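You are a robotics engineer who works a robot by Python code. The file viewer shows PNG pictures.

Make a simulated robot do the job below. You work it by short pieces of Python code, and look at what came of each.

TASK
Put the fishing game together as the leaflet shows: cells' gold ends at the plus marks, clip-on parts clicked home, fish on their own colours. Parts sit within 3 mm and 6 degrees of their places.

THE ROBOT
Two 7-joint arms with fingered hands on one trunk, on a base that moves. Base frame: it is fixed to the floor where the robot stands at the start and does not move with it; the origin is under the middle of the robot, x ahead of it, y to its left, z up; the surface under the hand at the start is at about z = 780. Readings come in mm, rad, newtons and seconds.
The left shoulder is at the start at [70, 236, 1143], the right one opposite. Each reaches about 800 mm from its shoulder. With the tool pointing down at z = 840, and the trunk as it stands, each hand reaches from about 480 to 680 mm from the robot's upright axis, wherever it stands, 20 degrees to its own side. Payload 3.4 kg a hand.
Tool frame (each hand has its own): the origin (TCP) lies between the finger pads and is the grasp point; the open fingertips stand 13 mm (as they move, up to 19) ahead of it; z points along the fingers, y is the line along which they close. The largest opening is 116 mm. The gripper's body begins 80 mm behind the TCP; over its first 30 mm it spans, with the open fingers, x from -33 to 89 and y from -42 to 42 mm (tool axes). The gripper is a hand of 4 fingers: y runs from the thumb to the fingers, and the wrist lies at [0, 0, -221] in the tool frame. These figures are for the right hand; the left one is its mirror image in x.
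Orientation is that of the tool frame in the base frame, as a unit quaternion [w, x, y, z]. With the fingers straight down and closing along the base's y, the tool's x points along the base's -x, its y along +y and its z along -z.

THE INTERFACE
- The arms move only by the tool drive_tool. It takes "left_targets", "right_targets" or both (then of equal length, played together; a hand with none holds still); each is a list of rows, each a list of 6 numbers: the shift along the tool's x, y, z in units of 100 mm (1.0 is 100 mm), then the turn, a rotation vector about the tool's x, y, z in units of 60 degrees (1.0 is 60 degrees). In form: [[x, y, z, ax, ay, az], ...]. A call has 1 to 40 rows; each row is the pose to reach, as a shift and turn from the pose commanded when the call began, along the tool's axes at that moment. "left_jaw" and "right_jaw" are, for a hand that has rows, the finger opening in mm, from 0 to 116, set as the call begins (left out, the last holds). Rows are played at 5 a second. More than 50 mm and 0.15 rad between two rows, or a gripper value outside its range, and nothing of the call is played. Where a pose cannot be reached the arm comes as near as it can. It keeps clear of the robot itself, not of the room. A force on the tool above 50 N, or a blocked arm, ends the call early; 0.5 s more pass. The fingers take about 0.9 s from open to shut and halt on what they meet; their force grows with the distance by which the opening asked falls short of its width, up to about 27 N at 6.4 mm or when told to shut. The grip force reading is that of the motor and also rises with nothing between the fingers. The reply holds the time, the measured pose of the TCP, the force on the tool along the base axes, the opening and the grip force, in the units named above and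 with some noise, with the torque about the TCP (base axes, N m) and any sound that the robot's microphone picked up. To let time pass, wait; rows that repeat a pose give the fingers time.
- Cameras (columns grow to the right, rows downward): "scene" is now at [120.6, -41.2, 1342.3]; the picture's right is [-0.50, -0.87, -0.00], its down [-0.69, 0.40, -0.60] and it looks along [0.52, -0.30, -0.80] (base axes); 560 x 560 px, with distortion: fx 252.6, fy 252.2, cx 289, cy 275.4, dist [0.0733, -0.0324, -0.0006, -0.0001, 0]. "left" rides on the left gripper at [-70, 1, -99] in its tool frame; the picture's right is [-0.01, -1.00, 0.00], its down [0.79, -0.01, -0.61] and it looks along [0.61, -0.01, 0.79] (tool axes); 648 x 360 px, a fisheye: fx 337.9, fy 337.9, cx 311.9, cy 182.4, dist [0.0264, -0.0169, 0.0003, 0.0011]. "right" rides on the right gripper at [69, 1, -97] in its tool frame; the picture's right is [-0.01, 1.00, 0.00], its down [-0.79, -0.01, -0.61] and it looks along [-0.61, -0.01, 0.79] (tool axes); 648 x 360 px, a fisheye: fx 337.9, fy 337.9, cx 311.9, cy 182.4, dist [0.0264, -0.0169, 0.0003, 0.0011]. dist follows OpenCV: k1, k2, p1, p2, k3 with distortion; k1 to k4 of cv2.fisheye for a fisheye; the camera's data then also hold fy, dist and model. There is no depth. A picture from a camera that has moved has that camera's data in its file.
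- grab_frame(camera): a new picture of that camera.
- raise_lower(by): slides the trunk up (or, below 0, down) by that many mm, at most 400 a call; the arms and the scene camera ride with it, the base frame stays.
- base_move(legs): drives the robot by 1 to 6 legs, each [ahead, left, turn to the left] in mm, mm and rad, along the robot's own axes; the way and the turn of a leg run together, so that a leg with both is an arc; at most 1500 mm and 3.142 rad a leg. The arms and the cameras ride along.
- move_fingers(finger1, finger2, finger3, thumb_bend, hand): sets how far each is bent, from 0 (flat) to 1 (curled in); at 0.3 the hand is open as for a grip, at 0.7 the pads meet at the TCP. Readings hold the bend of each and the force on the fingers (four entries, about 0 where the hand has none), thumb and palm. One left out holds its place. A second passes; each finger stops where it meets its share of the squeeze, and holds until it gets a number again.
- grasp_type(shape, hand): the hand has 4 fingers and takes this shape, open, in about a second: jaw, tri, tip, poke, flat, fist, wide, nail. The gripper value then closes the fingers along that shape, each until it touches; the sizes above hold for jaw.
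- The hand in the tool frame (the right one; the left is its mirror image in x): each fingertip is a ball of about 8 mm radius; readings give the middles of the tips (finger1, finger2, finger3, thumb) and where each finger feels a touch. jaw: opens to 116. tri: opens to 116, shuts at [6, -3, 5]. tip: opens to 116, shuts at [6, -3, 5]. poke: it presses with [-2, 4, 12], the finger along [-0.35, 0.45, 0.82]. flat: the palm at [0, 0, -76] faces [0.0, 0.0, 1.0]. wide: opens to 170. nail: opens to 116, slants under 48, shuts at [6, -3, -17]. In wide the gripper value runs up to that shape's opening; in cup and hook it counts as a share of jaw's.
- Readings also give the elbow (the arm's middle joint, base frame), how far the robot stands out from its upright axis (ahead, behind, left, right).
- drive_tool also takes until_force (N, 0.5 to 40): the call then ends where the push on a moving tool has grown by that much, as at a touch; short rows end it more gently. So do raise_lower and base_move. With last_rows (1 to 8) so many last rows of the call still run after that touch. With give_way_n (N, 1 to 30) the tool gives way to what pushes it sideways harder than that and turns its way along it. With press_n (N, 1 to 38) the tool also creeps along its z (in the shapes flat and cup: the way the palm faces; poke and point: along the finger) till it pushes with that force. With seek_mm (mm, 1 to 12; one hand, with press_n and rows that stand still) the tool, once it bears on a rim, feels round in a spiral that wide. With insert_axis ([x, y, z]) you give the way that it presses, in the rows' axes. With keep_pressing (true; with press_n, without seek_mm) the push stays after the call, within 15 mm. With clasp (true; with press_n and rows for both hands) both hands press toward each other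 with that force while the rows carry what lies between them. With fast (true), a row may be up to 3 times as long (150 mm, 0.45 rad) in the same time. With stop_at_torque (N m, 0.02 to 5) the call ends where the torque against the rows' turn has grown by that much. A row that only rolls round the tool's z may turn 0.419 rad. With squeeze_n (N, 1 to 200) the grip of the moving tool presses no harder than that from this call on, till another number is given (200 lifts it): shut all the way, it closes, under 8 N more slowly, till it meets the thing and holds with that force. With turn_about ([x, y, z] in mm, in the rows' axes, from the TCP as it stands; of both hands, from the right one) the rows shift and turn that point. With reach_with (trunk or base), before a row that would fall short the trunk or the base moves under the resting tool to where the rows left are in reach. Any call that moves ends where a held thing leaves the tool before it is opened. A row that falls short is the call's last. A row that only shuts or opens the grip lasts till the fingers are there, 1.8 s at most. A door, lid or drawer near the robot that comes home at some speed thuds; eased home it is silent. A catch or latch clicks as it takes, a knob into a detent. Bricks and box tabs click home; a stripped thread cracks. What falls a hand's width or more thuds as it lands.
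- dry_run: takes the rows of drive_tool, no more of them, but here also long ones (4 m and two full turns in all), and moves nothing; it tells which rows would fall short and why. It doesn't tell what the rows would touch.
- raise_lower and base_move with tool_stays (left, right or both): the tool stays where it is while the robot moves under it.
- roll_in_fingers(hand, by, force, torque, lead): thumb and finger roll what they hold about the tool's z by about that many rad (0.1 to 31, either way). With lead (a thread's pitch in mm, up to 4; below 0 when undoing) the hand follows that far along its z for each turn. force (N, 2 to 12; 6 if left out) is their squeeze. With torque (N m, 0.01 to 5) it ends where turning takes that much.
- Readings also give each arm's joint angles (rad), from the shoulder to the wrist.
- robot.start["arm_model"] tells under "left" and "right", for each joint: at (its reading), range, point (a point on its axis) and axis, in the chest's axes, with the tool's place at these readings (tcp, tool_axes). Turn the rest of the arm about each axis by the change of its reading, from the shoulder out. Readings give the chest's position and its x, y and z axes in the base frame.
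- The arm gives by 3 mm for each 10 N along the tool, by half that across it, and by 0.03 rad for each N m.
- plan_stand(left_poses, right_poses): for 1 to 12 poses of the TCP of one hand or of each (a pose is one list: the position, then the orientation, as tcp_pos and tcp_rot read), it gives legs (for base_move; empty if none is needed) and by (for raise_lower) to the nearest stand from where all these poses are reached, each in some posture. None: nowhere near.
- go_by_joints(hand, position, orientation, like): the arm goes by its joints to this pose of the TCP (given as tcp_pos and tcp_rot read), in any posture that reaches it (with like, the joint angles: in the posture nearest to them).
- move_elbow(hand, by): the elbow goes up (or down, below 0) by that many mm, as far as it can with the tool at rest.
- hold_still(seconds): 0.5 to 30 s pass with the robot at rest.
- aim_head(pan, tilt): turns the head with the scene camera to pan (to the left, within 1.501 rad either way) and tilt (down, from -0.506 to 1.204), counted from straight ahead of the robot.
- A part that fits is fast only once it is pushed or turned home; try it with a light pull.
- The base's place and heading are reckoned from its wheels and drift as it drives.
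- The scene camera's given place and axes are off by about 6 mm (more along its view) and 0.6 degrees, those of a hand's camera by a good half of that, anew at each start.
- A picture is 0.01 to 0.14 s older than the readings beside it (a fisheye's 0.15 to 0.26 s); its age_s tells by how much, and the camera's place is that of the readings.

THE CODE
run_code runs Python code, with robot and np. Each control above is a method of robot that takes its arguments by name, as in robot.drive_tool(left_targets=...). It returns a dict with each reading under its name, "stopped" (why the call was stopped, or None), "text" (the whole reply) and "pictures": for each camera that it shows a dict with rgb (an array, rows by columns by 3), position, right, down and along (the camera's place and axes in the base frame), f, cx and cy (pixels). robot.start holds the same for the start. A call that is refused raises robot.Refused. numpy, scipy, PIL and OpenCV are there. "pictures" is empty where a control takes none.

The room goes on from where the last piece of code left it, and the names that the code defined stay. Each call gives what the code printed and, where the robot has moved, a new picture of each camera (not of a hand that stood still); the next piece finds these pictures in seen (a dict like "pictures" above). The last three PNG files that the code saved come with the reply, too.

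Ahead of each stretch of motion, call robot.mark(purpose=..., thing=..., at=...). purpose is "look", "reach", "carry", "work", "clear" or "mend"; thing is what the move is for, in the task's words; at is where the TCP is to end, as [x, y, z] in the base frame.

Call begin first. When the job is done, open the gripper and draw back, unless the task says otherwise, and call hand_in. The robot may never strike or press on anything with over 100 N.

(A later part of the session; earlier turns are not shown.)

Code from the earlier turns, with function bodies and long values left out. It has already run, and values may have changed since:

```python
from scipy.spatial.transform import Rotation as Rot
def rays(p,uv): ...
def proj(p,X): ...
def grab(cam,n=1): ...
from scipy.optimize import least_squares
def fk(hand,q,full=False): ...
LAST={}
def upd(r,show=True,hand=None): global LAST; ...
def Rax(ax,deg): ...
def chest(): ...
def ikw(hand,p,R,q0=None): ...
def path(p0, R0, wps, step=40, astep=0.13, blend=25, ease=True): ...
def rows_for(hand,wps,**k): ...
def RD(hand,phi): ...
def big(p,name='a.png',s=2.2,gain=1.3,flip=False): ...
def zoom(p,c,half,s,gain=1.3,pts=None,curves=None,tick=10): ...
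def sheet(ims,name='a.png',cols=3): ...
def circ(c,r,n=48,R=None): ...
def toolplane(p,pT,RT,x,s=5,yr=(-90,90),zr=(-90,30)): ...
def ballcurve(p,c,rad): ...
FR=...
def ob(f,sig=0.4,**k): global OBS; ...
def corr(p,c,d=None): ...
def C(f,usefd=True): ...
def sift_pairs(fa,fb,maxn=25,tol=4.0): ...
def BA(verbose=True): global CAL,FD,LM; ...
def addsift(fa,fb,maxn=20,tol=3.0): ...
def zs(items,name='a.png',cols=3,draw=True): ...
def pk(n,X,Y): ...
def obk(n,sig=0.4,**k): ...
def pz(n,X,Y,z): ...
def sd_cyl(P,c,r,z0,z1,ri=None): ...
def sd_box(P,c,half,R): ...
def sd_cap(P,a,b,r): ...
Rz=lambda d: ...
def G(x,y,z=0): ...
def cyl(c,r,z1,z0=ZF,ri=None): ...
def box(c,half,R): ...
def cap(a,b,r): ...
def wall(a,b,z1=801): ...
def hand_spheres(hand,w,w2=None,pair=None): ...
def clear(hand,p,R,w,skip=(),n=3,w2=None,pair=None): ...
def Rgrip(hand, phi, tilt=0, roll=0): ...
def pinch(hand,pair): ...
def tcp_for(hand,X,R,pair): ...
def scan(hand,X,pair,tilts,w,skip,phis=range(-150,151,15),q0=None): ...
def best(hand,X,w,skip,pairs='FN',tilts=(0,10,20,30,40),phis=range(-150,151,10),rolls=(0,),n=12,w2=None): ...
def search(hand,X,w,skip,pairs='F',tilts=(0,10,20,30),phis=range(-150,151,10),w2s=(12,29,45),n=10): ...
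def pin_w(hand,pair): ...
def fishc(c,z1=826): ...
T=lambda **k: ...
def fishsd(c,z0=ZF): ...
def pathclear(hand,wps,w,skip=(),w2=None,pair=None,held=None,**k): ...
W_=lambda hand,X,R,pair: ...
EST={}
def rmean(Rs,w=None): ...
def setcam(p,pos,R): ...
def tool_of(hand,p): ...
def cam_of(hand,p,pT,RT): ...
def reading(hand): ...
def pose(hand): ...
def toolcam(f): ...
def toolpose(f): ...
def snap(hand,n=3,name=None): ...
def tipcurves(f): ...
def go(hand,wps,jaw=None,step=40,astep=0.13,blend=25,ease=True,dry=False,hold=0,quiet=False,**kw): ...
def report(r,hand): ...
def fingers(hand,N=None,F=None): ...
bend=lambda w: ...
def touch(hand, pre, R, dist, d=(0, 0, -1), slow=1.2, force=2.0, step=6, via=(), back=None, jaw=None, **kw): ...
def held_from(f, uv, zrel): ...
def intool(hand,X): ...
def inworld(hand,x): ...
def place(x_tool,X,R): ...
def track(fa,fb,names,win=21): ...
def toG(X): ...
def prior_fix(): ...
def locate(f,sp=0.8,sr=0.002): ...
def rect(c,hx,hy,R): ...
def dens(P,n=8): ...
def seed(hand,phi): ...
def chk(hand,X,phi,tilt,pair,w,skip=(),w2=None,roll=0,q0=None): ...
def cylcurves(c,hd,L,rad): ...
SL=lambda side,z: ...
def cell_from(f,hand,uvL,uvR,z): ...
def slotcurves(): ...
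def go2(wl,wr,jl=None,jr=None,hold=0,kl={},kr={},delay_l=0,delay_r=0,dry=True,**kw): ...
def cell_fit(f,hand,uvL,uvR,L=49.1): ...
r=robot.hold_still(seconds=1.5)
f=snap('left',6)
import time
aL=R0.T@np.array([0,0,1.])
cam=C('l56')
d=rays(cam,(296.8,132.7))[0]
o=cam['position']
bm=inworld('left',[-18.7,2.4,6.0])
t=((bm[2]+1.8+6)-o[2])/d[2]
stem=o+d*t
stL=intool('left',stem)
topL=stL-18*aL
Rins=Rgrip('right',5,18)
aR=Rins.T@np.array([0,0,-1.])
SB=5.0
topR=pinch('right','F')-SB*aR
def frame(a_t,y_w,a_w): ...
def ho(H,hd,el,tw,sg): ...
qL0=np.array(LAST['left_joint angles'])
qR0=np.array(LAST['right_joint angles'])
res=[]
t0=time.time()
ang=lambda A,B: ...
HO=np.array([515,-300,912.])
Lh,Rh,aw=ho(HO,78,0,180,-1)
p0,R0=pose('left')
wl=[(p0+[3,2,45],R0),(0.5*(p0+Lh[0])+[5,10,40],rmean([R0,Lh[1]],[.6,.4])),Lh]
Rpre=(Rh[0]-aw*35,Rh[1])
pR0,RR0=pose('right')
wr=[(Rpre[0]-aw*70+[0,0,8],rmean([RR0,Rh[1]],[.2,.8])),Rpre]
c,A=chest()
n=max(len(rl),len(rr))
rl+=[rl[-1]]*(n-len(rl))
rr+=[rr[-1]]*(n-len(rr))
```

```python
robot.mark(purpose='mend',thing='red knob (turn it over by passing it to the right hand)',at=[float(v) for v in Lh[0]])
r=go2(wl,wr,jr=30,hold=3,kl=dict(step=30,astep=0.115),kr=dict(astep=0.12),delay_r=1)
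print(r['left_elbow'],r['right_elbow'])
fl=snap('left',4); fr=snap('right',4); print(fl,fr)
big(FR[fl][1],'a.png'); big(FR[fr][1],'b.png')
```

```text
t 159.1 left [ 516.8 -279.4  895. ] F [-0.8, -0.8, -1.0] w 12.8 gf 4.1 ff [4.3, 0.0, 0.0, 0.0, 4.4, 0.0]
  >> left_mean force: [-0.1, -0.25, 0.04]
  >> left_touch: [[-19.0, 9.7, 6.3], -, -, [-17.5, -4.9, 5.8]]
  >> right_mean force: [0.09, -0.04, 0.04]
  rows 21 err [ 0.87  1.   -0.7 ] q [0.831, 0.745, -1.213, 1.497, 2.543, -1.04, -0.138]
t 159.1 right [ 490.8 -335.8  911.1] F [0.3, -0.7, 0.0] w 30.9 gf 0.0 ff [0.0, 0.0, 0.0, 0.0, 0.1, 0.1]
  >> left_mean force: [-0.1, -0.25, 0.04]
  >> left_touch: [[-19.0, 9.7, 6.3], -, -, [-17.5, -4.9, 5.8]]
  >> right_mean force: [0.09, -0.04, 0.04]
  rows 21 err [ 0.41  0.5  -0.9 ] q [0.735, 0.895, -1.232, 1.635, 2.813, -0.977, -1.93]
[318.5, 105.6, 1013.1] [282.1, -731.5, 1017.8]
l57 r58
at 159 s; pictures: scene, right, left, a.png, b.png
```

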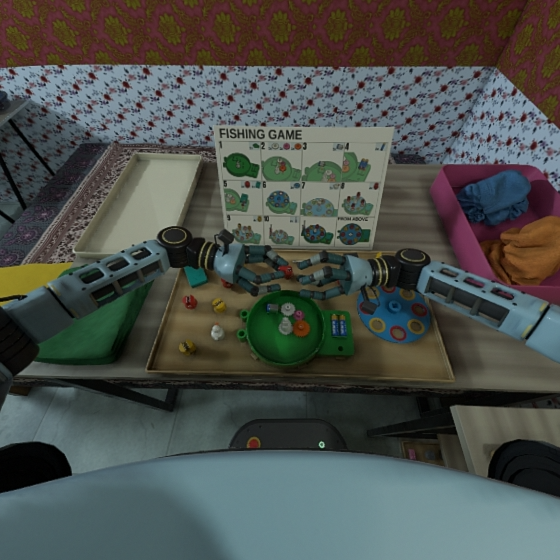

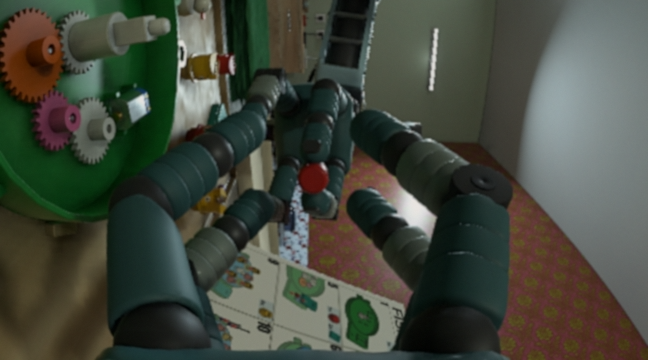

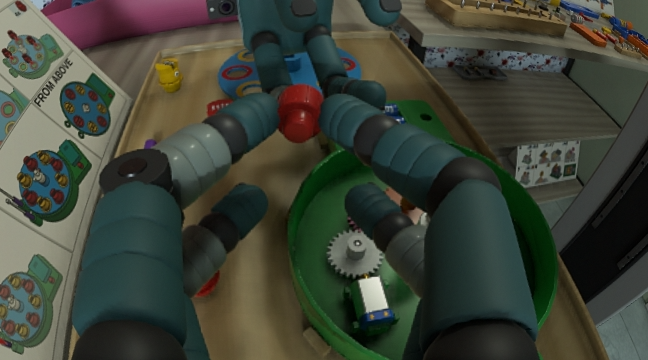

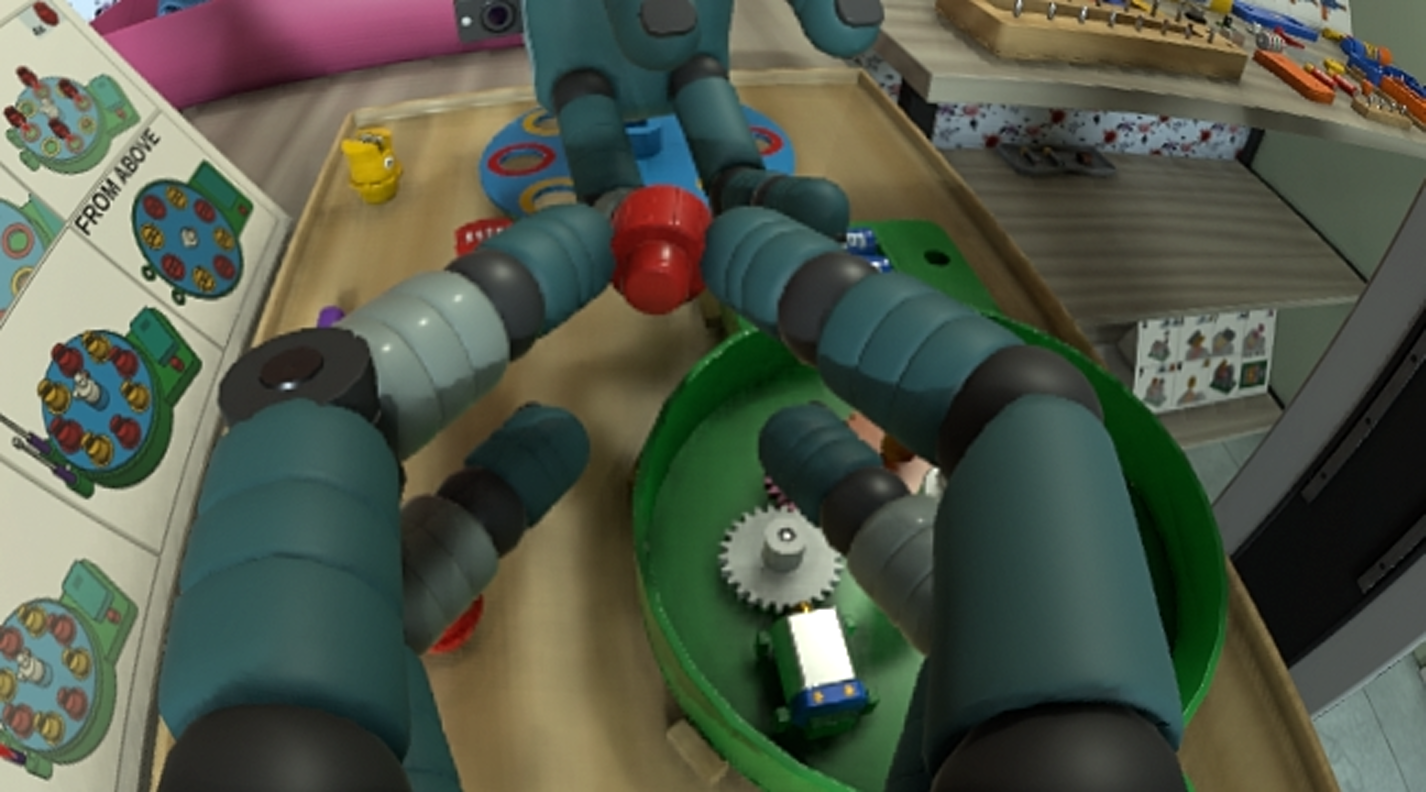

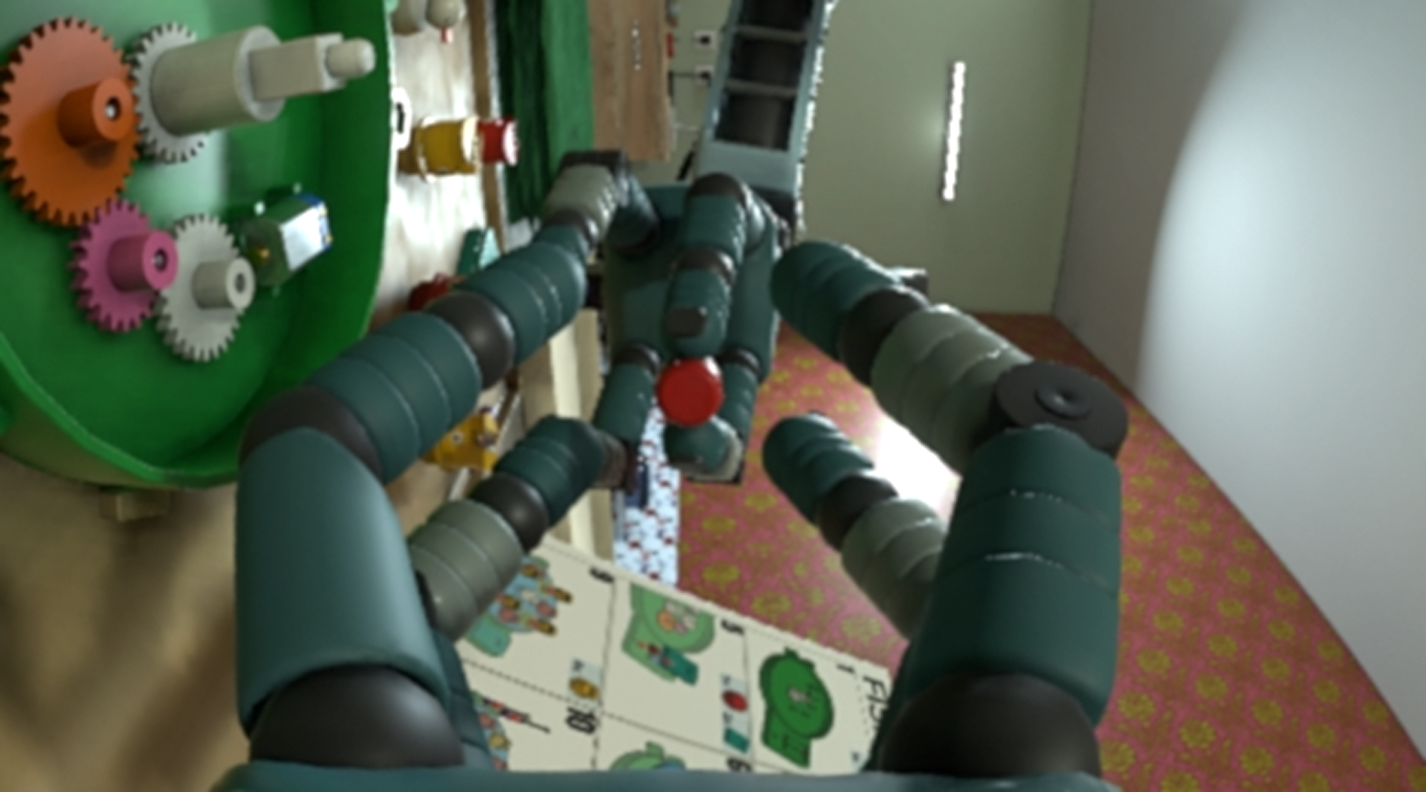

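```python
def knobc(top,a):
    u=np.cross(a,[0.3,0.5,0.81]); u/=np.linalg.norm(u); Rr=np.stack([u,np.cross(a,u),a],1)
    return [circ(top,6.3,R=Rr),circ(top+1.8*a,8.1,R=Rr),circ(top+12*a,8.1,R=Rr),circ(top+12*a,4.8,R=Rr),circ(top+18*a,4.3,R=Rr)]
pL,RL=pose('left'); top=pL+RL@topL; a=RL@aL; print(top,a)
zs([(fl,top+9*a,36,10,dict(gain=1.7,curves=knobc(top,a))),(fr,top,36,10,dict(gain=1.7,curves=knobc(top,a)+tipcurves(fl))),(fl,(330,40),(72,36),5,dict(gain=1.7,curves=tipcurves(fr))),(fr,top,36,10,dict(gain=2))],'a.png',2)
```

```text
[ 515.65 -299.9   912.16] [0.2  0.98 0.  ]
at 159 s; pictures: a.png
```

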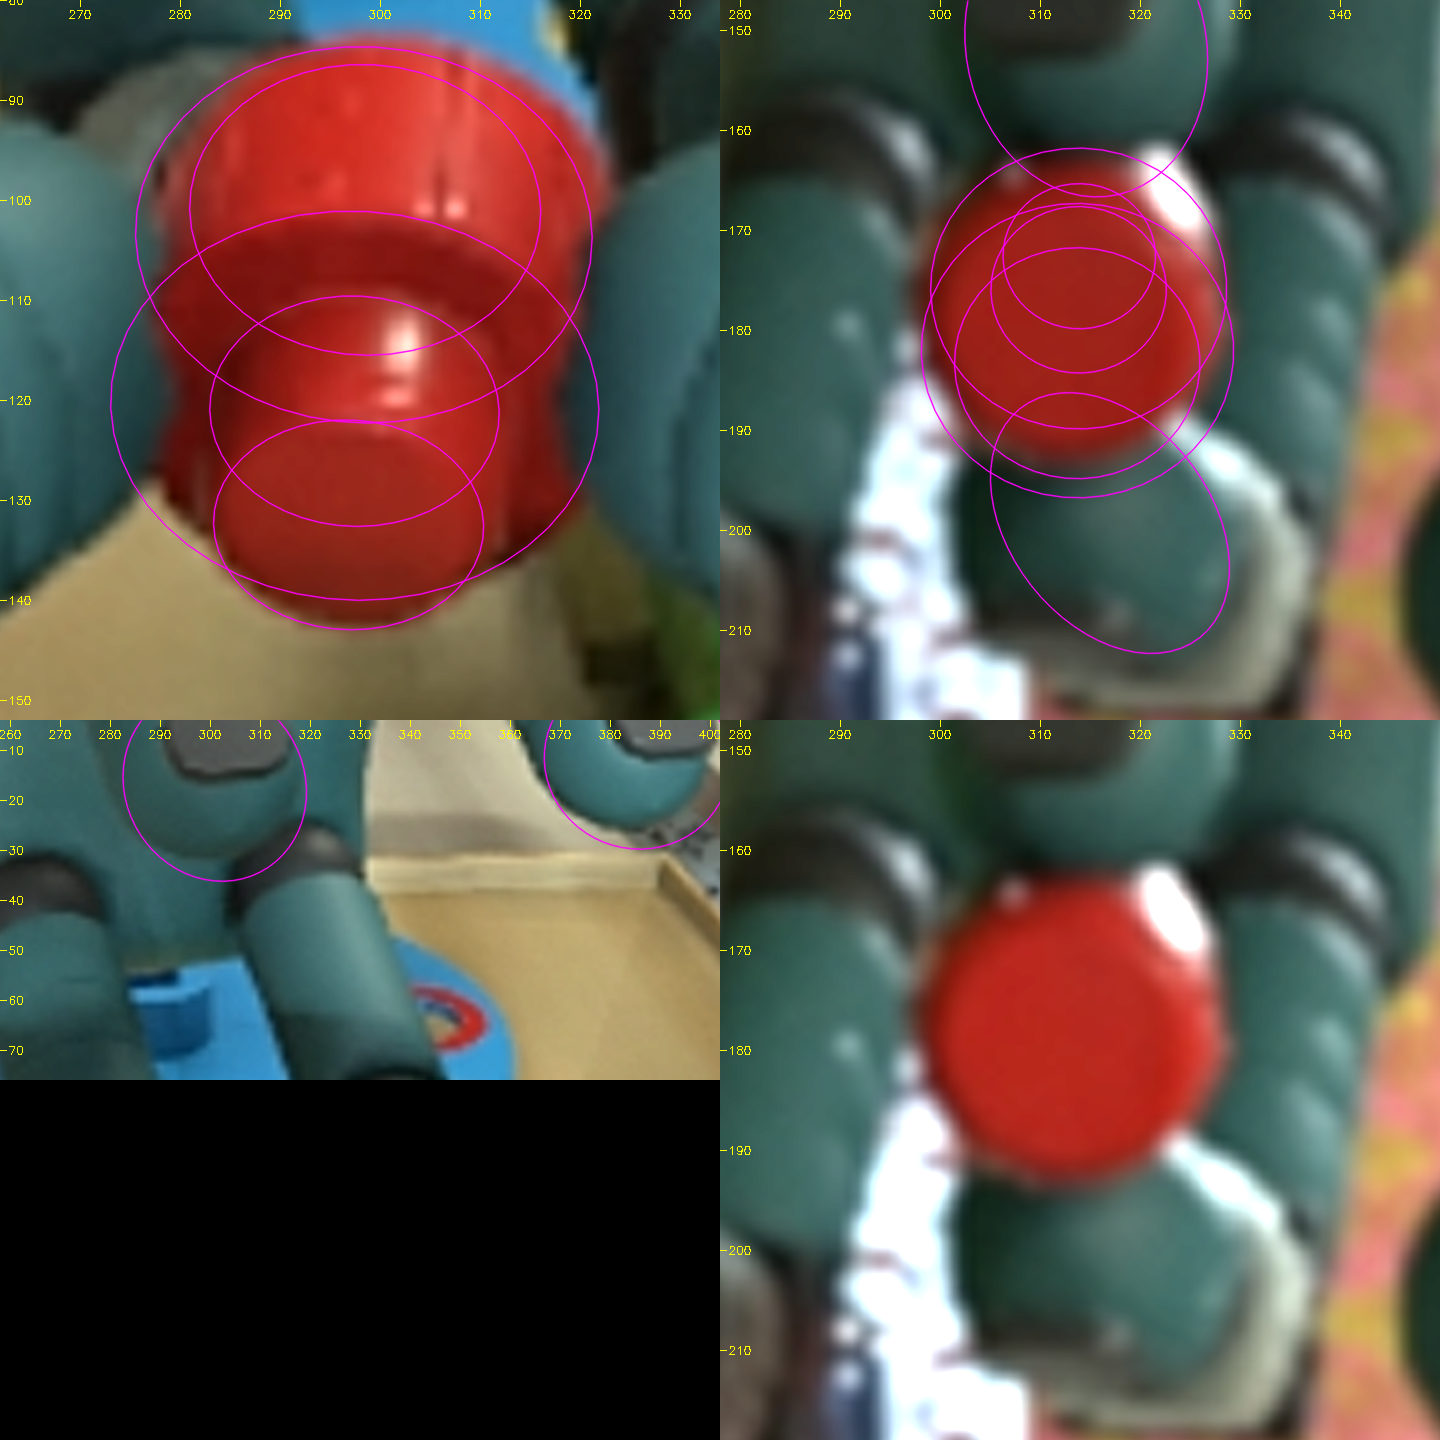

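```python
def relfit(fl,fr,knob_uv,balls,sp=2.5,sr=0.004,size=None,tips=None):
    # correction of the right hand's pose (shift, turn about the knob) from both pictures; the left is taken as true
    pL,RL=toolpose(fl); top=pL+RL@topL; pR,RR=toolpose(fr); cr=C(fr); tp=FR[fr][1]['tips'] if tips is None else tips
    def res(d):
        Rd=Rot.from_rotvec(d[3:]).as_matrix(); mv=lambda X:top+Rd@(X-top)+d[:3]; inv=lambda X:top+Rd.T@(X-top-d[:3])
        o=[(proj(cr,inv(top))[0]-knob_uv)/0.6]
        for i,uv in balls.items(): o.append((proj(C(fl),mv(pR+RR@tp[i]))[0]-uv)/1.2)
        if size: o.append([(16.2*337.9/np.linalg.norm(inv(top+2*RL@aL)-cr['position'])-size)/0.5])
        return np.concatenate(o+[d[:3]/sp,d[3:]/sr])
    s=least_squares(res,np.zeros(6),x_scale=[1,1,1,.003,.003,.003]); d=s.x; Rd=Rot.from_rotvec(d[3:]).as_matrix()
    print('shift',d[:3],'along a',d[:3]@(RL@aL),'res',s.fun.round(1),'sd',np.sqrt(np.diag(np.linalg.inv(s.jac.T@s.jac)))[:3])
    return top+Rd@(pR-top)+d[:3],Rd@RR
aL=Rax([1,0,0],2.0)@aL if False else aL
topL=topL+np.array([0,-0.6,0])
print(FR[fr][1]['tips'])
EST['right']=relfit(fl,fr,np.array([312.8,179.8]),{1:(299.5,14.3),0:(382.8,8.3)},size=30.6)
pL,RL=pose('left'); top=pL+RL@topL; a=RL@aL
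pR,RR=pose('right'); SB=5.3
tgt=(top+SB*a-RR@pinch('right','F'),RR); print(tgt[0]-pR)
r=go('right',[(tgt[0]-12*a,RR),tgt],step=14,hold=3)
fl=snap('left',6); fr=snap('right',6); FR['S6']=('scene',grab('scene',10)); print(fl,fr)
pL,RL=pose('left'); top=pL+RL@topL; a=RL@aL
zs([(fl,(300,85),(70,65),7,dict(gain=1.7,curves=knobc(top,a)[:3]+tipcurves(fr))),(fr,top,(70,65),7,dict(gain=1.7,curves=knobc(top,a)[:2]+tipcurves(fr))),('S6',top,(20,18),24,dict(gain=1.7,curves=knobc(top,a)[:3]+[ballcurve(C('S6'),inworld('right',t),8) for t in FR[fr][1]['tips']])),('S6',top,(20,18),24,dict(gain=1.7))],'a.png',2)
```

```text
[[ 18.6  22.6   5.4]
 [-18.9  22.6   4.5]
 [-18.8 -23.    4.5]
 [ 20.1 -23.7   5.3]]
shift [-0.01 -2.55  0.48] along a -2.499253803219579 res [-0.1 -0.  -0.2 -0.3  0.3  0.6  0.5 -0.  -1.   0.2 -0.   0.2  0.1] sd [0.46 0.87 0.27]
[ 6.61 36.59  0.87]
t 160.7 right [ 498.6 -300.5  911.5] F [0.8, -0.2, 0.2] w 30.9 gf 0.0 ff [0.0, 0.0, 0.0, 0.1, 0.0, 0.0]
  >> left_mean force: [-0.26, 0.16, -0.19]
  >> left_touch: [[-18.4, 9.8, 7.3], -, -, [-18.0, -5.3, 6.0]]
  >> right_mean force: [0.26, 0.11, -0.31]
  rows 8 err [ 0.83  1.05 -0.7 ] [-0.05  0.06 -0.11] q [0.656, 0.771, -1.108, 1.611, 2.656, -0.942, -1.817]
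l59 r60
at 161 s; pictures: scene, right, a.png
```

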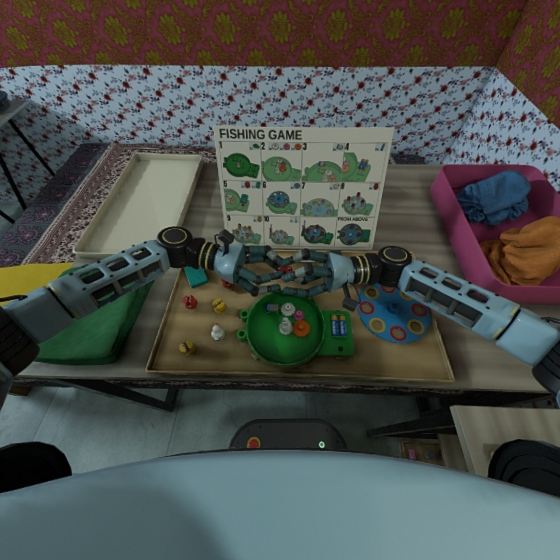

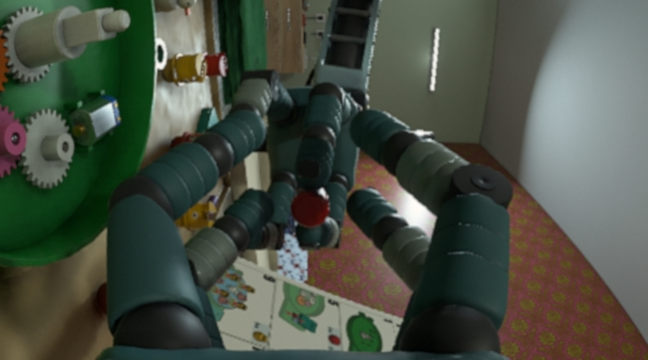

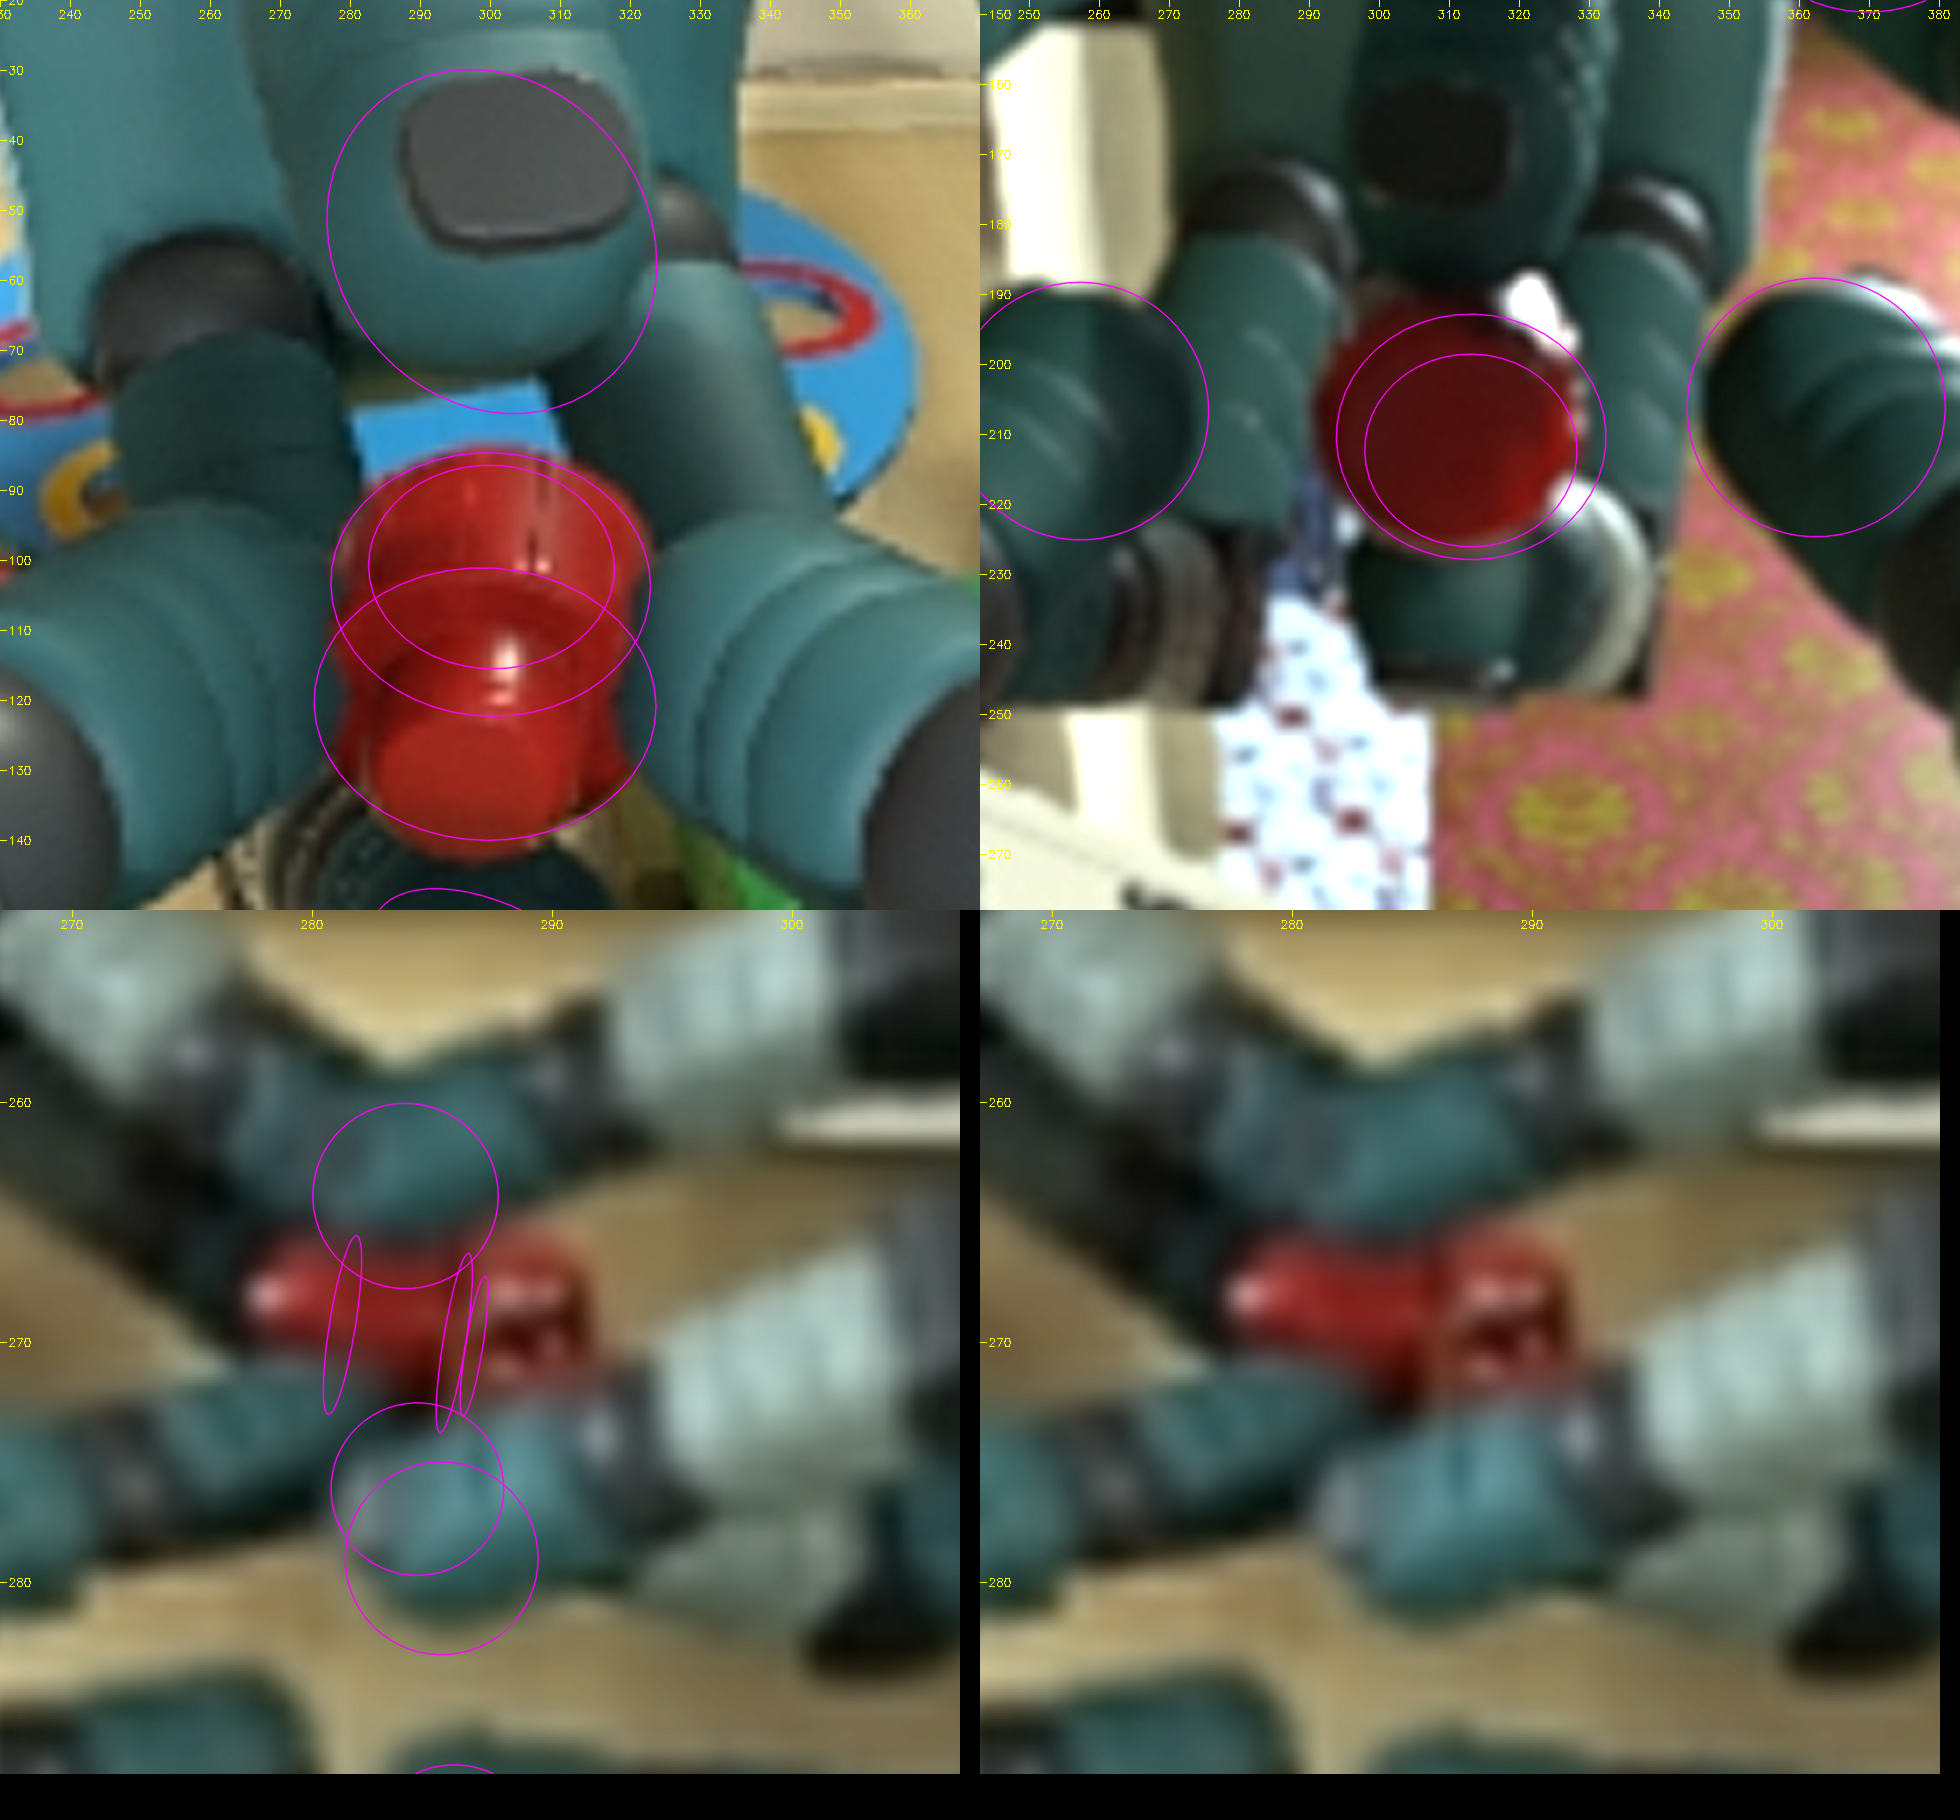

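```python
print(FR[fr][1]['tips'], [proj(C(fl),inworld('right',t))[0] for t in FR[fr][1]['tips']])
c1=proj(C(fl),inworld('right',FR[fr][1]['tips'][1]))[0]
EST['right']=relfit(fl,fr,np.array([310.3,209.8]),{1:c1+[-1.2,-2.8]},size=38.7)
pR,RR=pose('right'); pin=pin_w('right','F'); e=pin-top; print('s_ball',e@a,'lateral',e-a*(e@a), 'in right tool',RR.T@(e-a*(e@a)))
big(FR[fl][1],'b.png')
```

```text
[[ 18.6  22.6   5.4]
 [-18.9  22.6   4.5]
 [-18.8 -23.    4.5]
 [ 20.1 -23.7   5.3]] [array([406.01,  45.6 ]), array([299.52,  54.94]), array([301.23, 160.87]), array([389.4 , 145.03])]
shift [ 0.63 -0.75  1.01] along a -0.6103597532265685 res [ 0.5  0.7 -1.  -0.8 -0.6  0.3 -0.3  0.4 -0.2 -0.2  0.1] sd [0.37 0.58 0.22]
s_ball 5.590777669306652 lateral [ 0.53 -0.11 -0.29] in right tool [-0.52 -0.29 -0.16]
at 161 s; pictures: b.png
```

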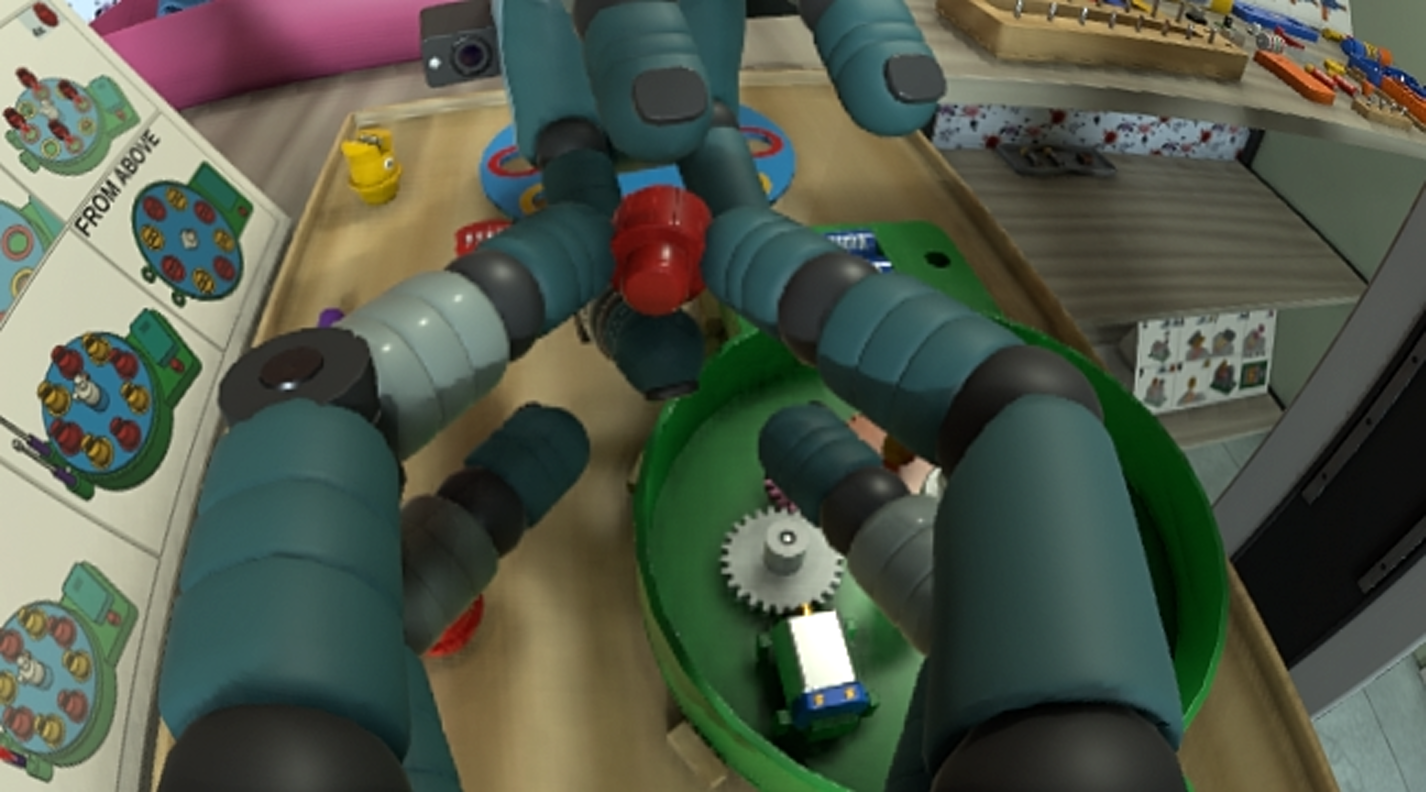

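```python
r=fingers('right',F=0.725); print(r['left_finger forces'],r['left_wrist_force'])
fl=snap('left',4); fr=snap('right',4)
zs([(fl,(300,105),(60,60),8,dict(gain=1.7)),(fr,(310,205),(60,60),8,dict(gain=2.2))],'a.png',2)
```

```text
t 161.6 right [ 498.6 -300.8  911.5] F [-0.6, -1.1, 0.2] w 31.5 gf 6.1 ff [0.0, 6.1, 6.0, 0.1, 0.1, 0.0]
  >> left_mean force: [-0.17, 0.32, -0.11]
  >> left_touch: [[-19.4, 10.0, 7.5], -, -, [-18.0, -5.2, 6.3]]
  >> right_mean force: [0.18, -0.07, 0.25]
  >> right_touch: [-, [-18.1, 8.3, 5.7], [-19.2, -8.0, 4.6], -]
  tips [[18.6, 22.6, 5.4], [-18.7, 13.5, 7.3], [-18.5, -13.0, 4.6], [20.1, -23.7, 5.3]] [0.6, 0.66, 0.66, 0.59]
[4.3, 0.0, 0.1, 0.0, 4.5, 0.0] [-0.3, 0.2, 0.5]
at 162 s; pictures: scene, a.png
```

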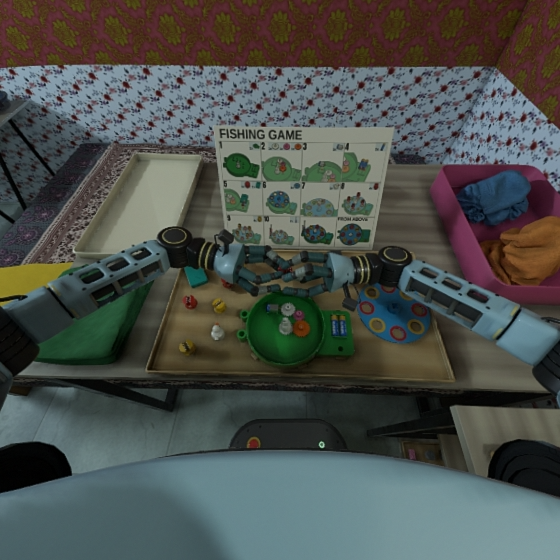

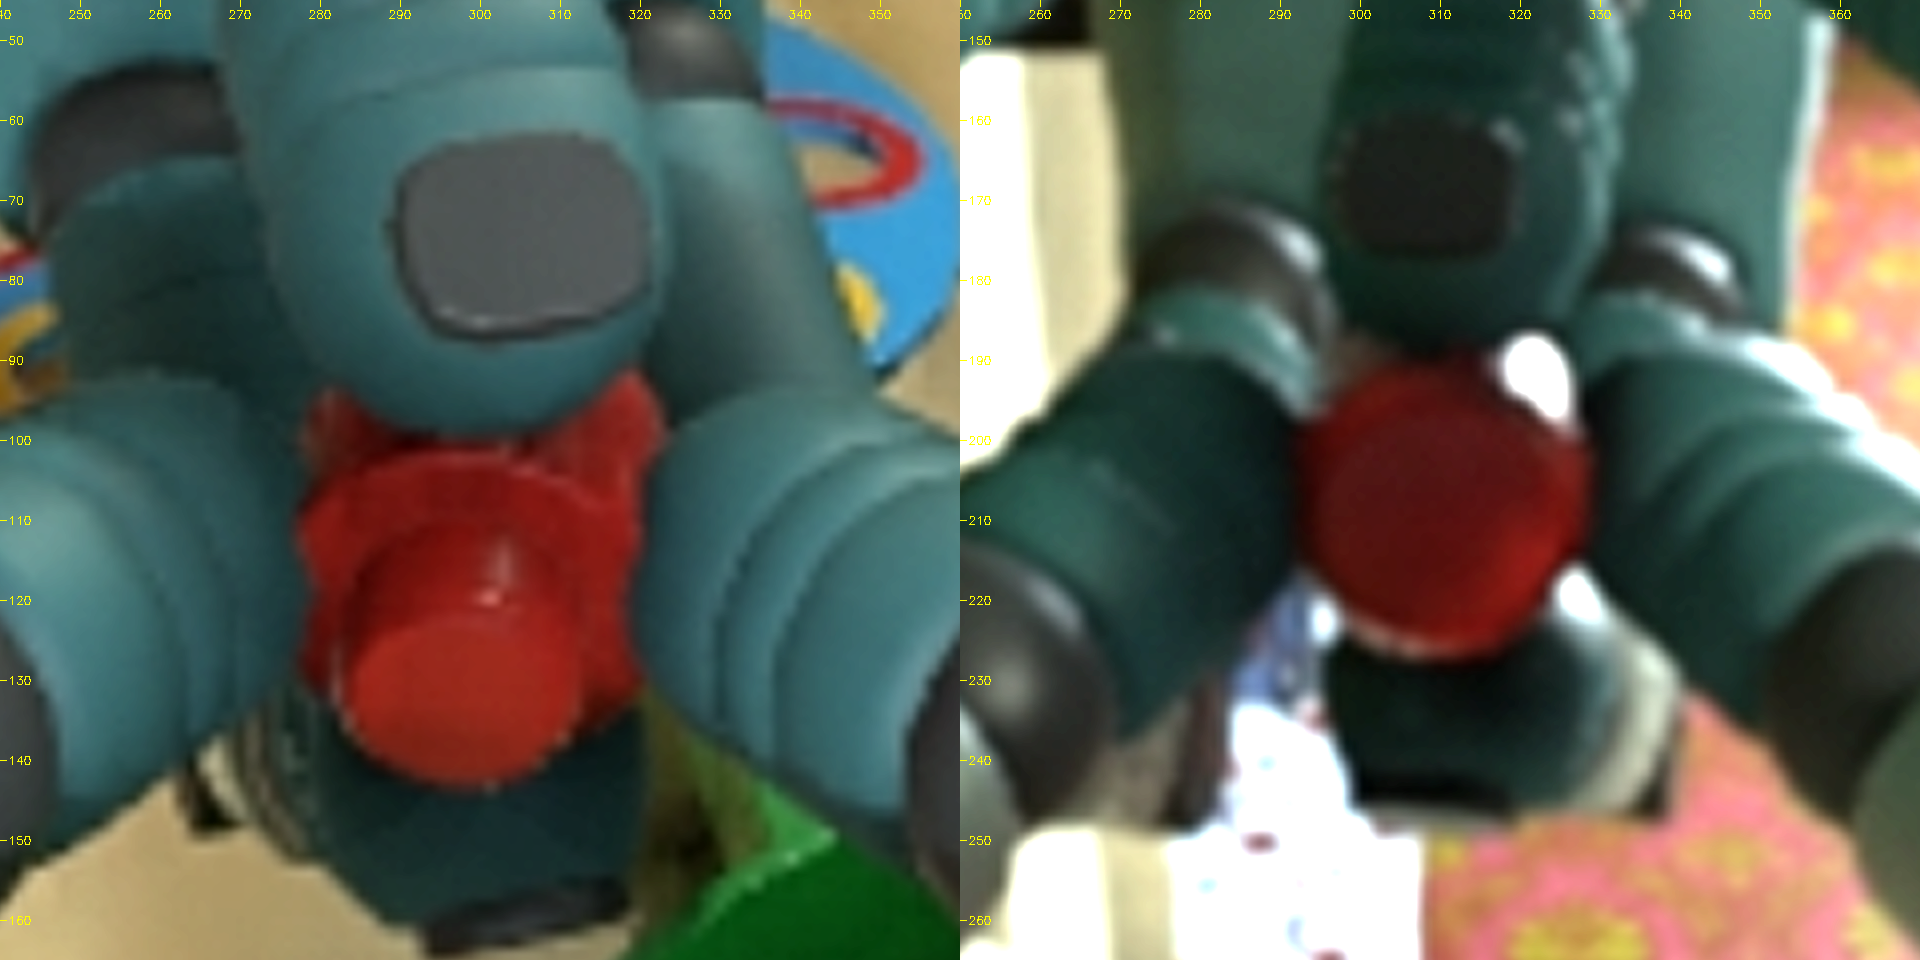

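```python
r=fingers('left',N=0.6); print(r['right_finger forces'],r['right_fingertips'],r.get('right_touch'))
fl2=snap('left',4); fr2=snap('right',4); print(fl2,fr2)
zs([(fl2,(300,105),(60,60),8,dict(gain=1.7)),(fr2,(310,205),(60,60),8,dict(gain=2.2))],'a.png',2)
cvc=np.array([585,-58,797.])
zs([(f_,cvc,h_,450/h_/2*1.4,dict(gain=1.5)) for f_,h_ in (('l23',75),('L3',70),('l1',70),('l41',70),('l7',70),('l48',70))],'b.png',3)
```

```text
t 162.6 left [ 516.8 -279.4  895.1] F [-0.5, -0.1, 0.2] w 30.7 gf 0.1 ff [0.1, 0.1, 0.0, 0.0, 0.0, 0.0]
  >> left_mean force: [-0.16, 0.19, 0.05]
  >> right_mean force: [-0.22, 0.08, -0.03]
  >> right_touch: [-, [-18.1, 7.5, 6.0], [-18.9, -7.7, 4.7], -]
  tips [[-20.0, 21.6, 4.7], [18.7, 22.7, 4.1], [19.1, -23.9, 5.2], [-18.4, -22.3, 4.7]] [0.6, 0.6, 0.6, 0.59]
[0.1, 6.3, 6.3, 0.1, 0.1, 0.0] [[18.6, 22.6, 5.4], [-18.7, 13.5, 7.3], [-18.5, -13.0, 4.6], [20.1, -23.7, 5.3]] [None, [-18.1, 7.5, 6.0], [-18.9, -7.7, 4.7], None]
l63 r64
at 163 s; pictures: scene, left, a.png, b.png
```

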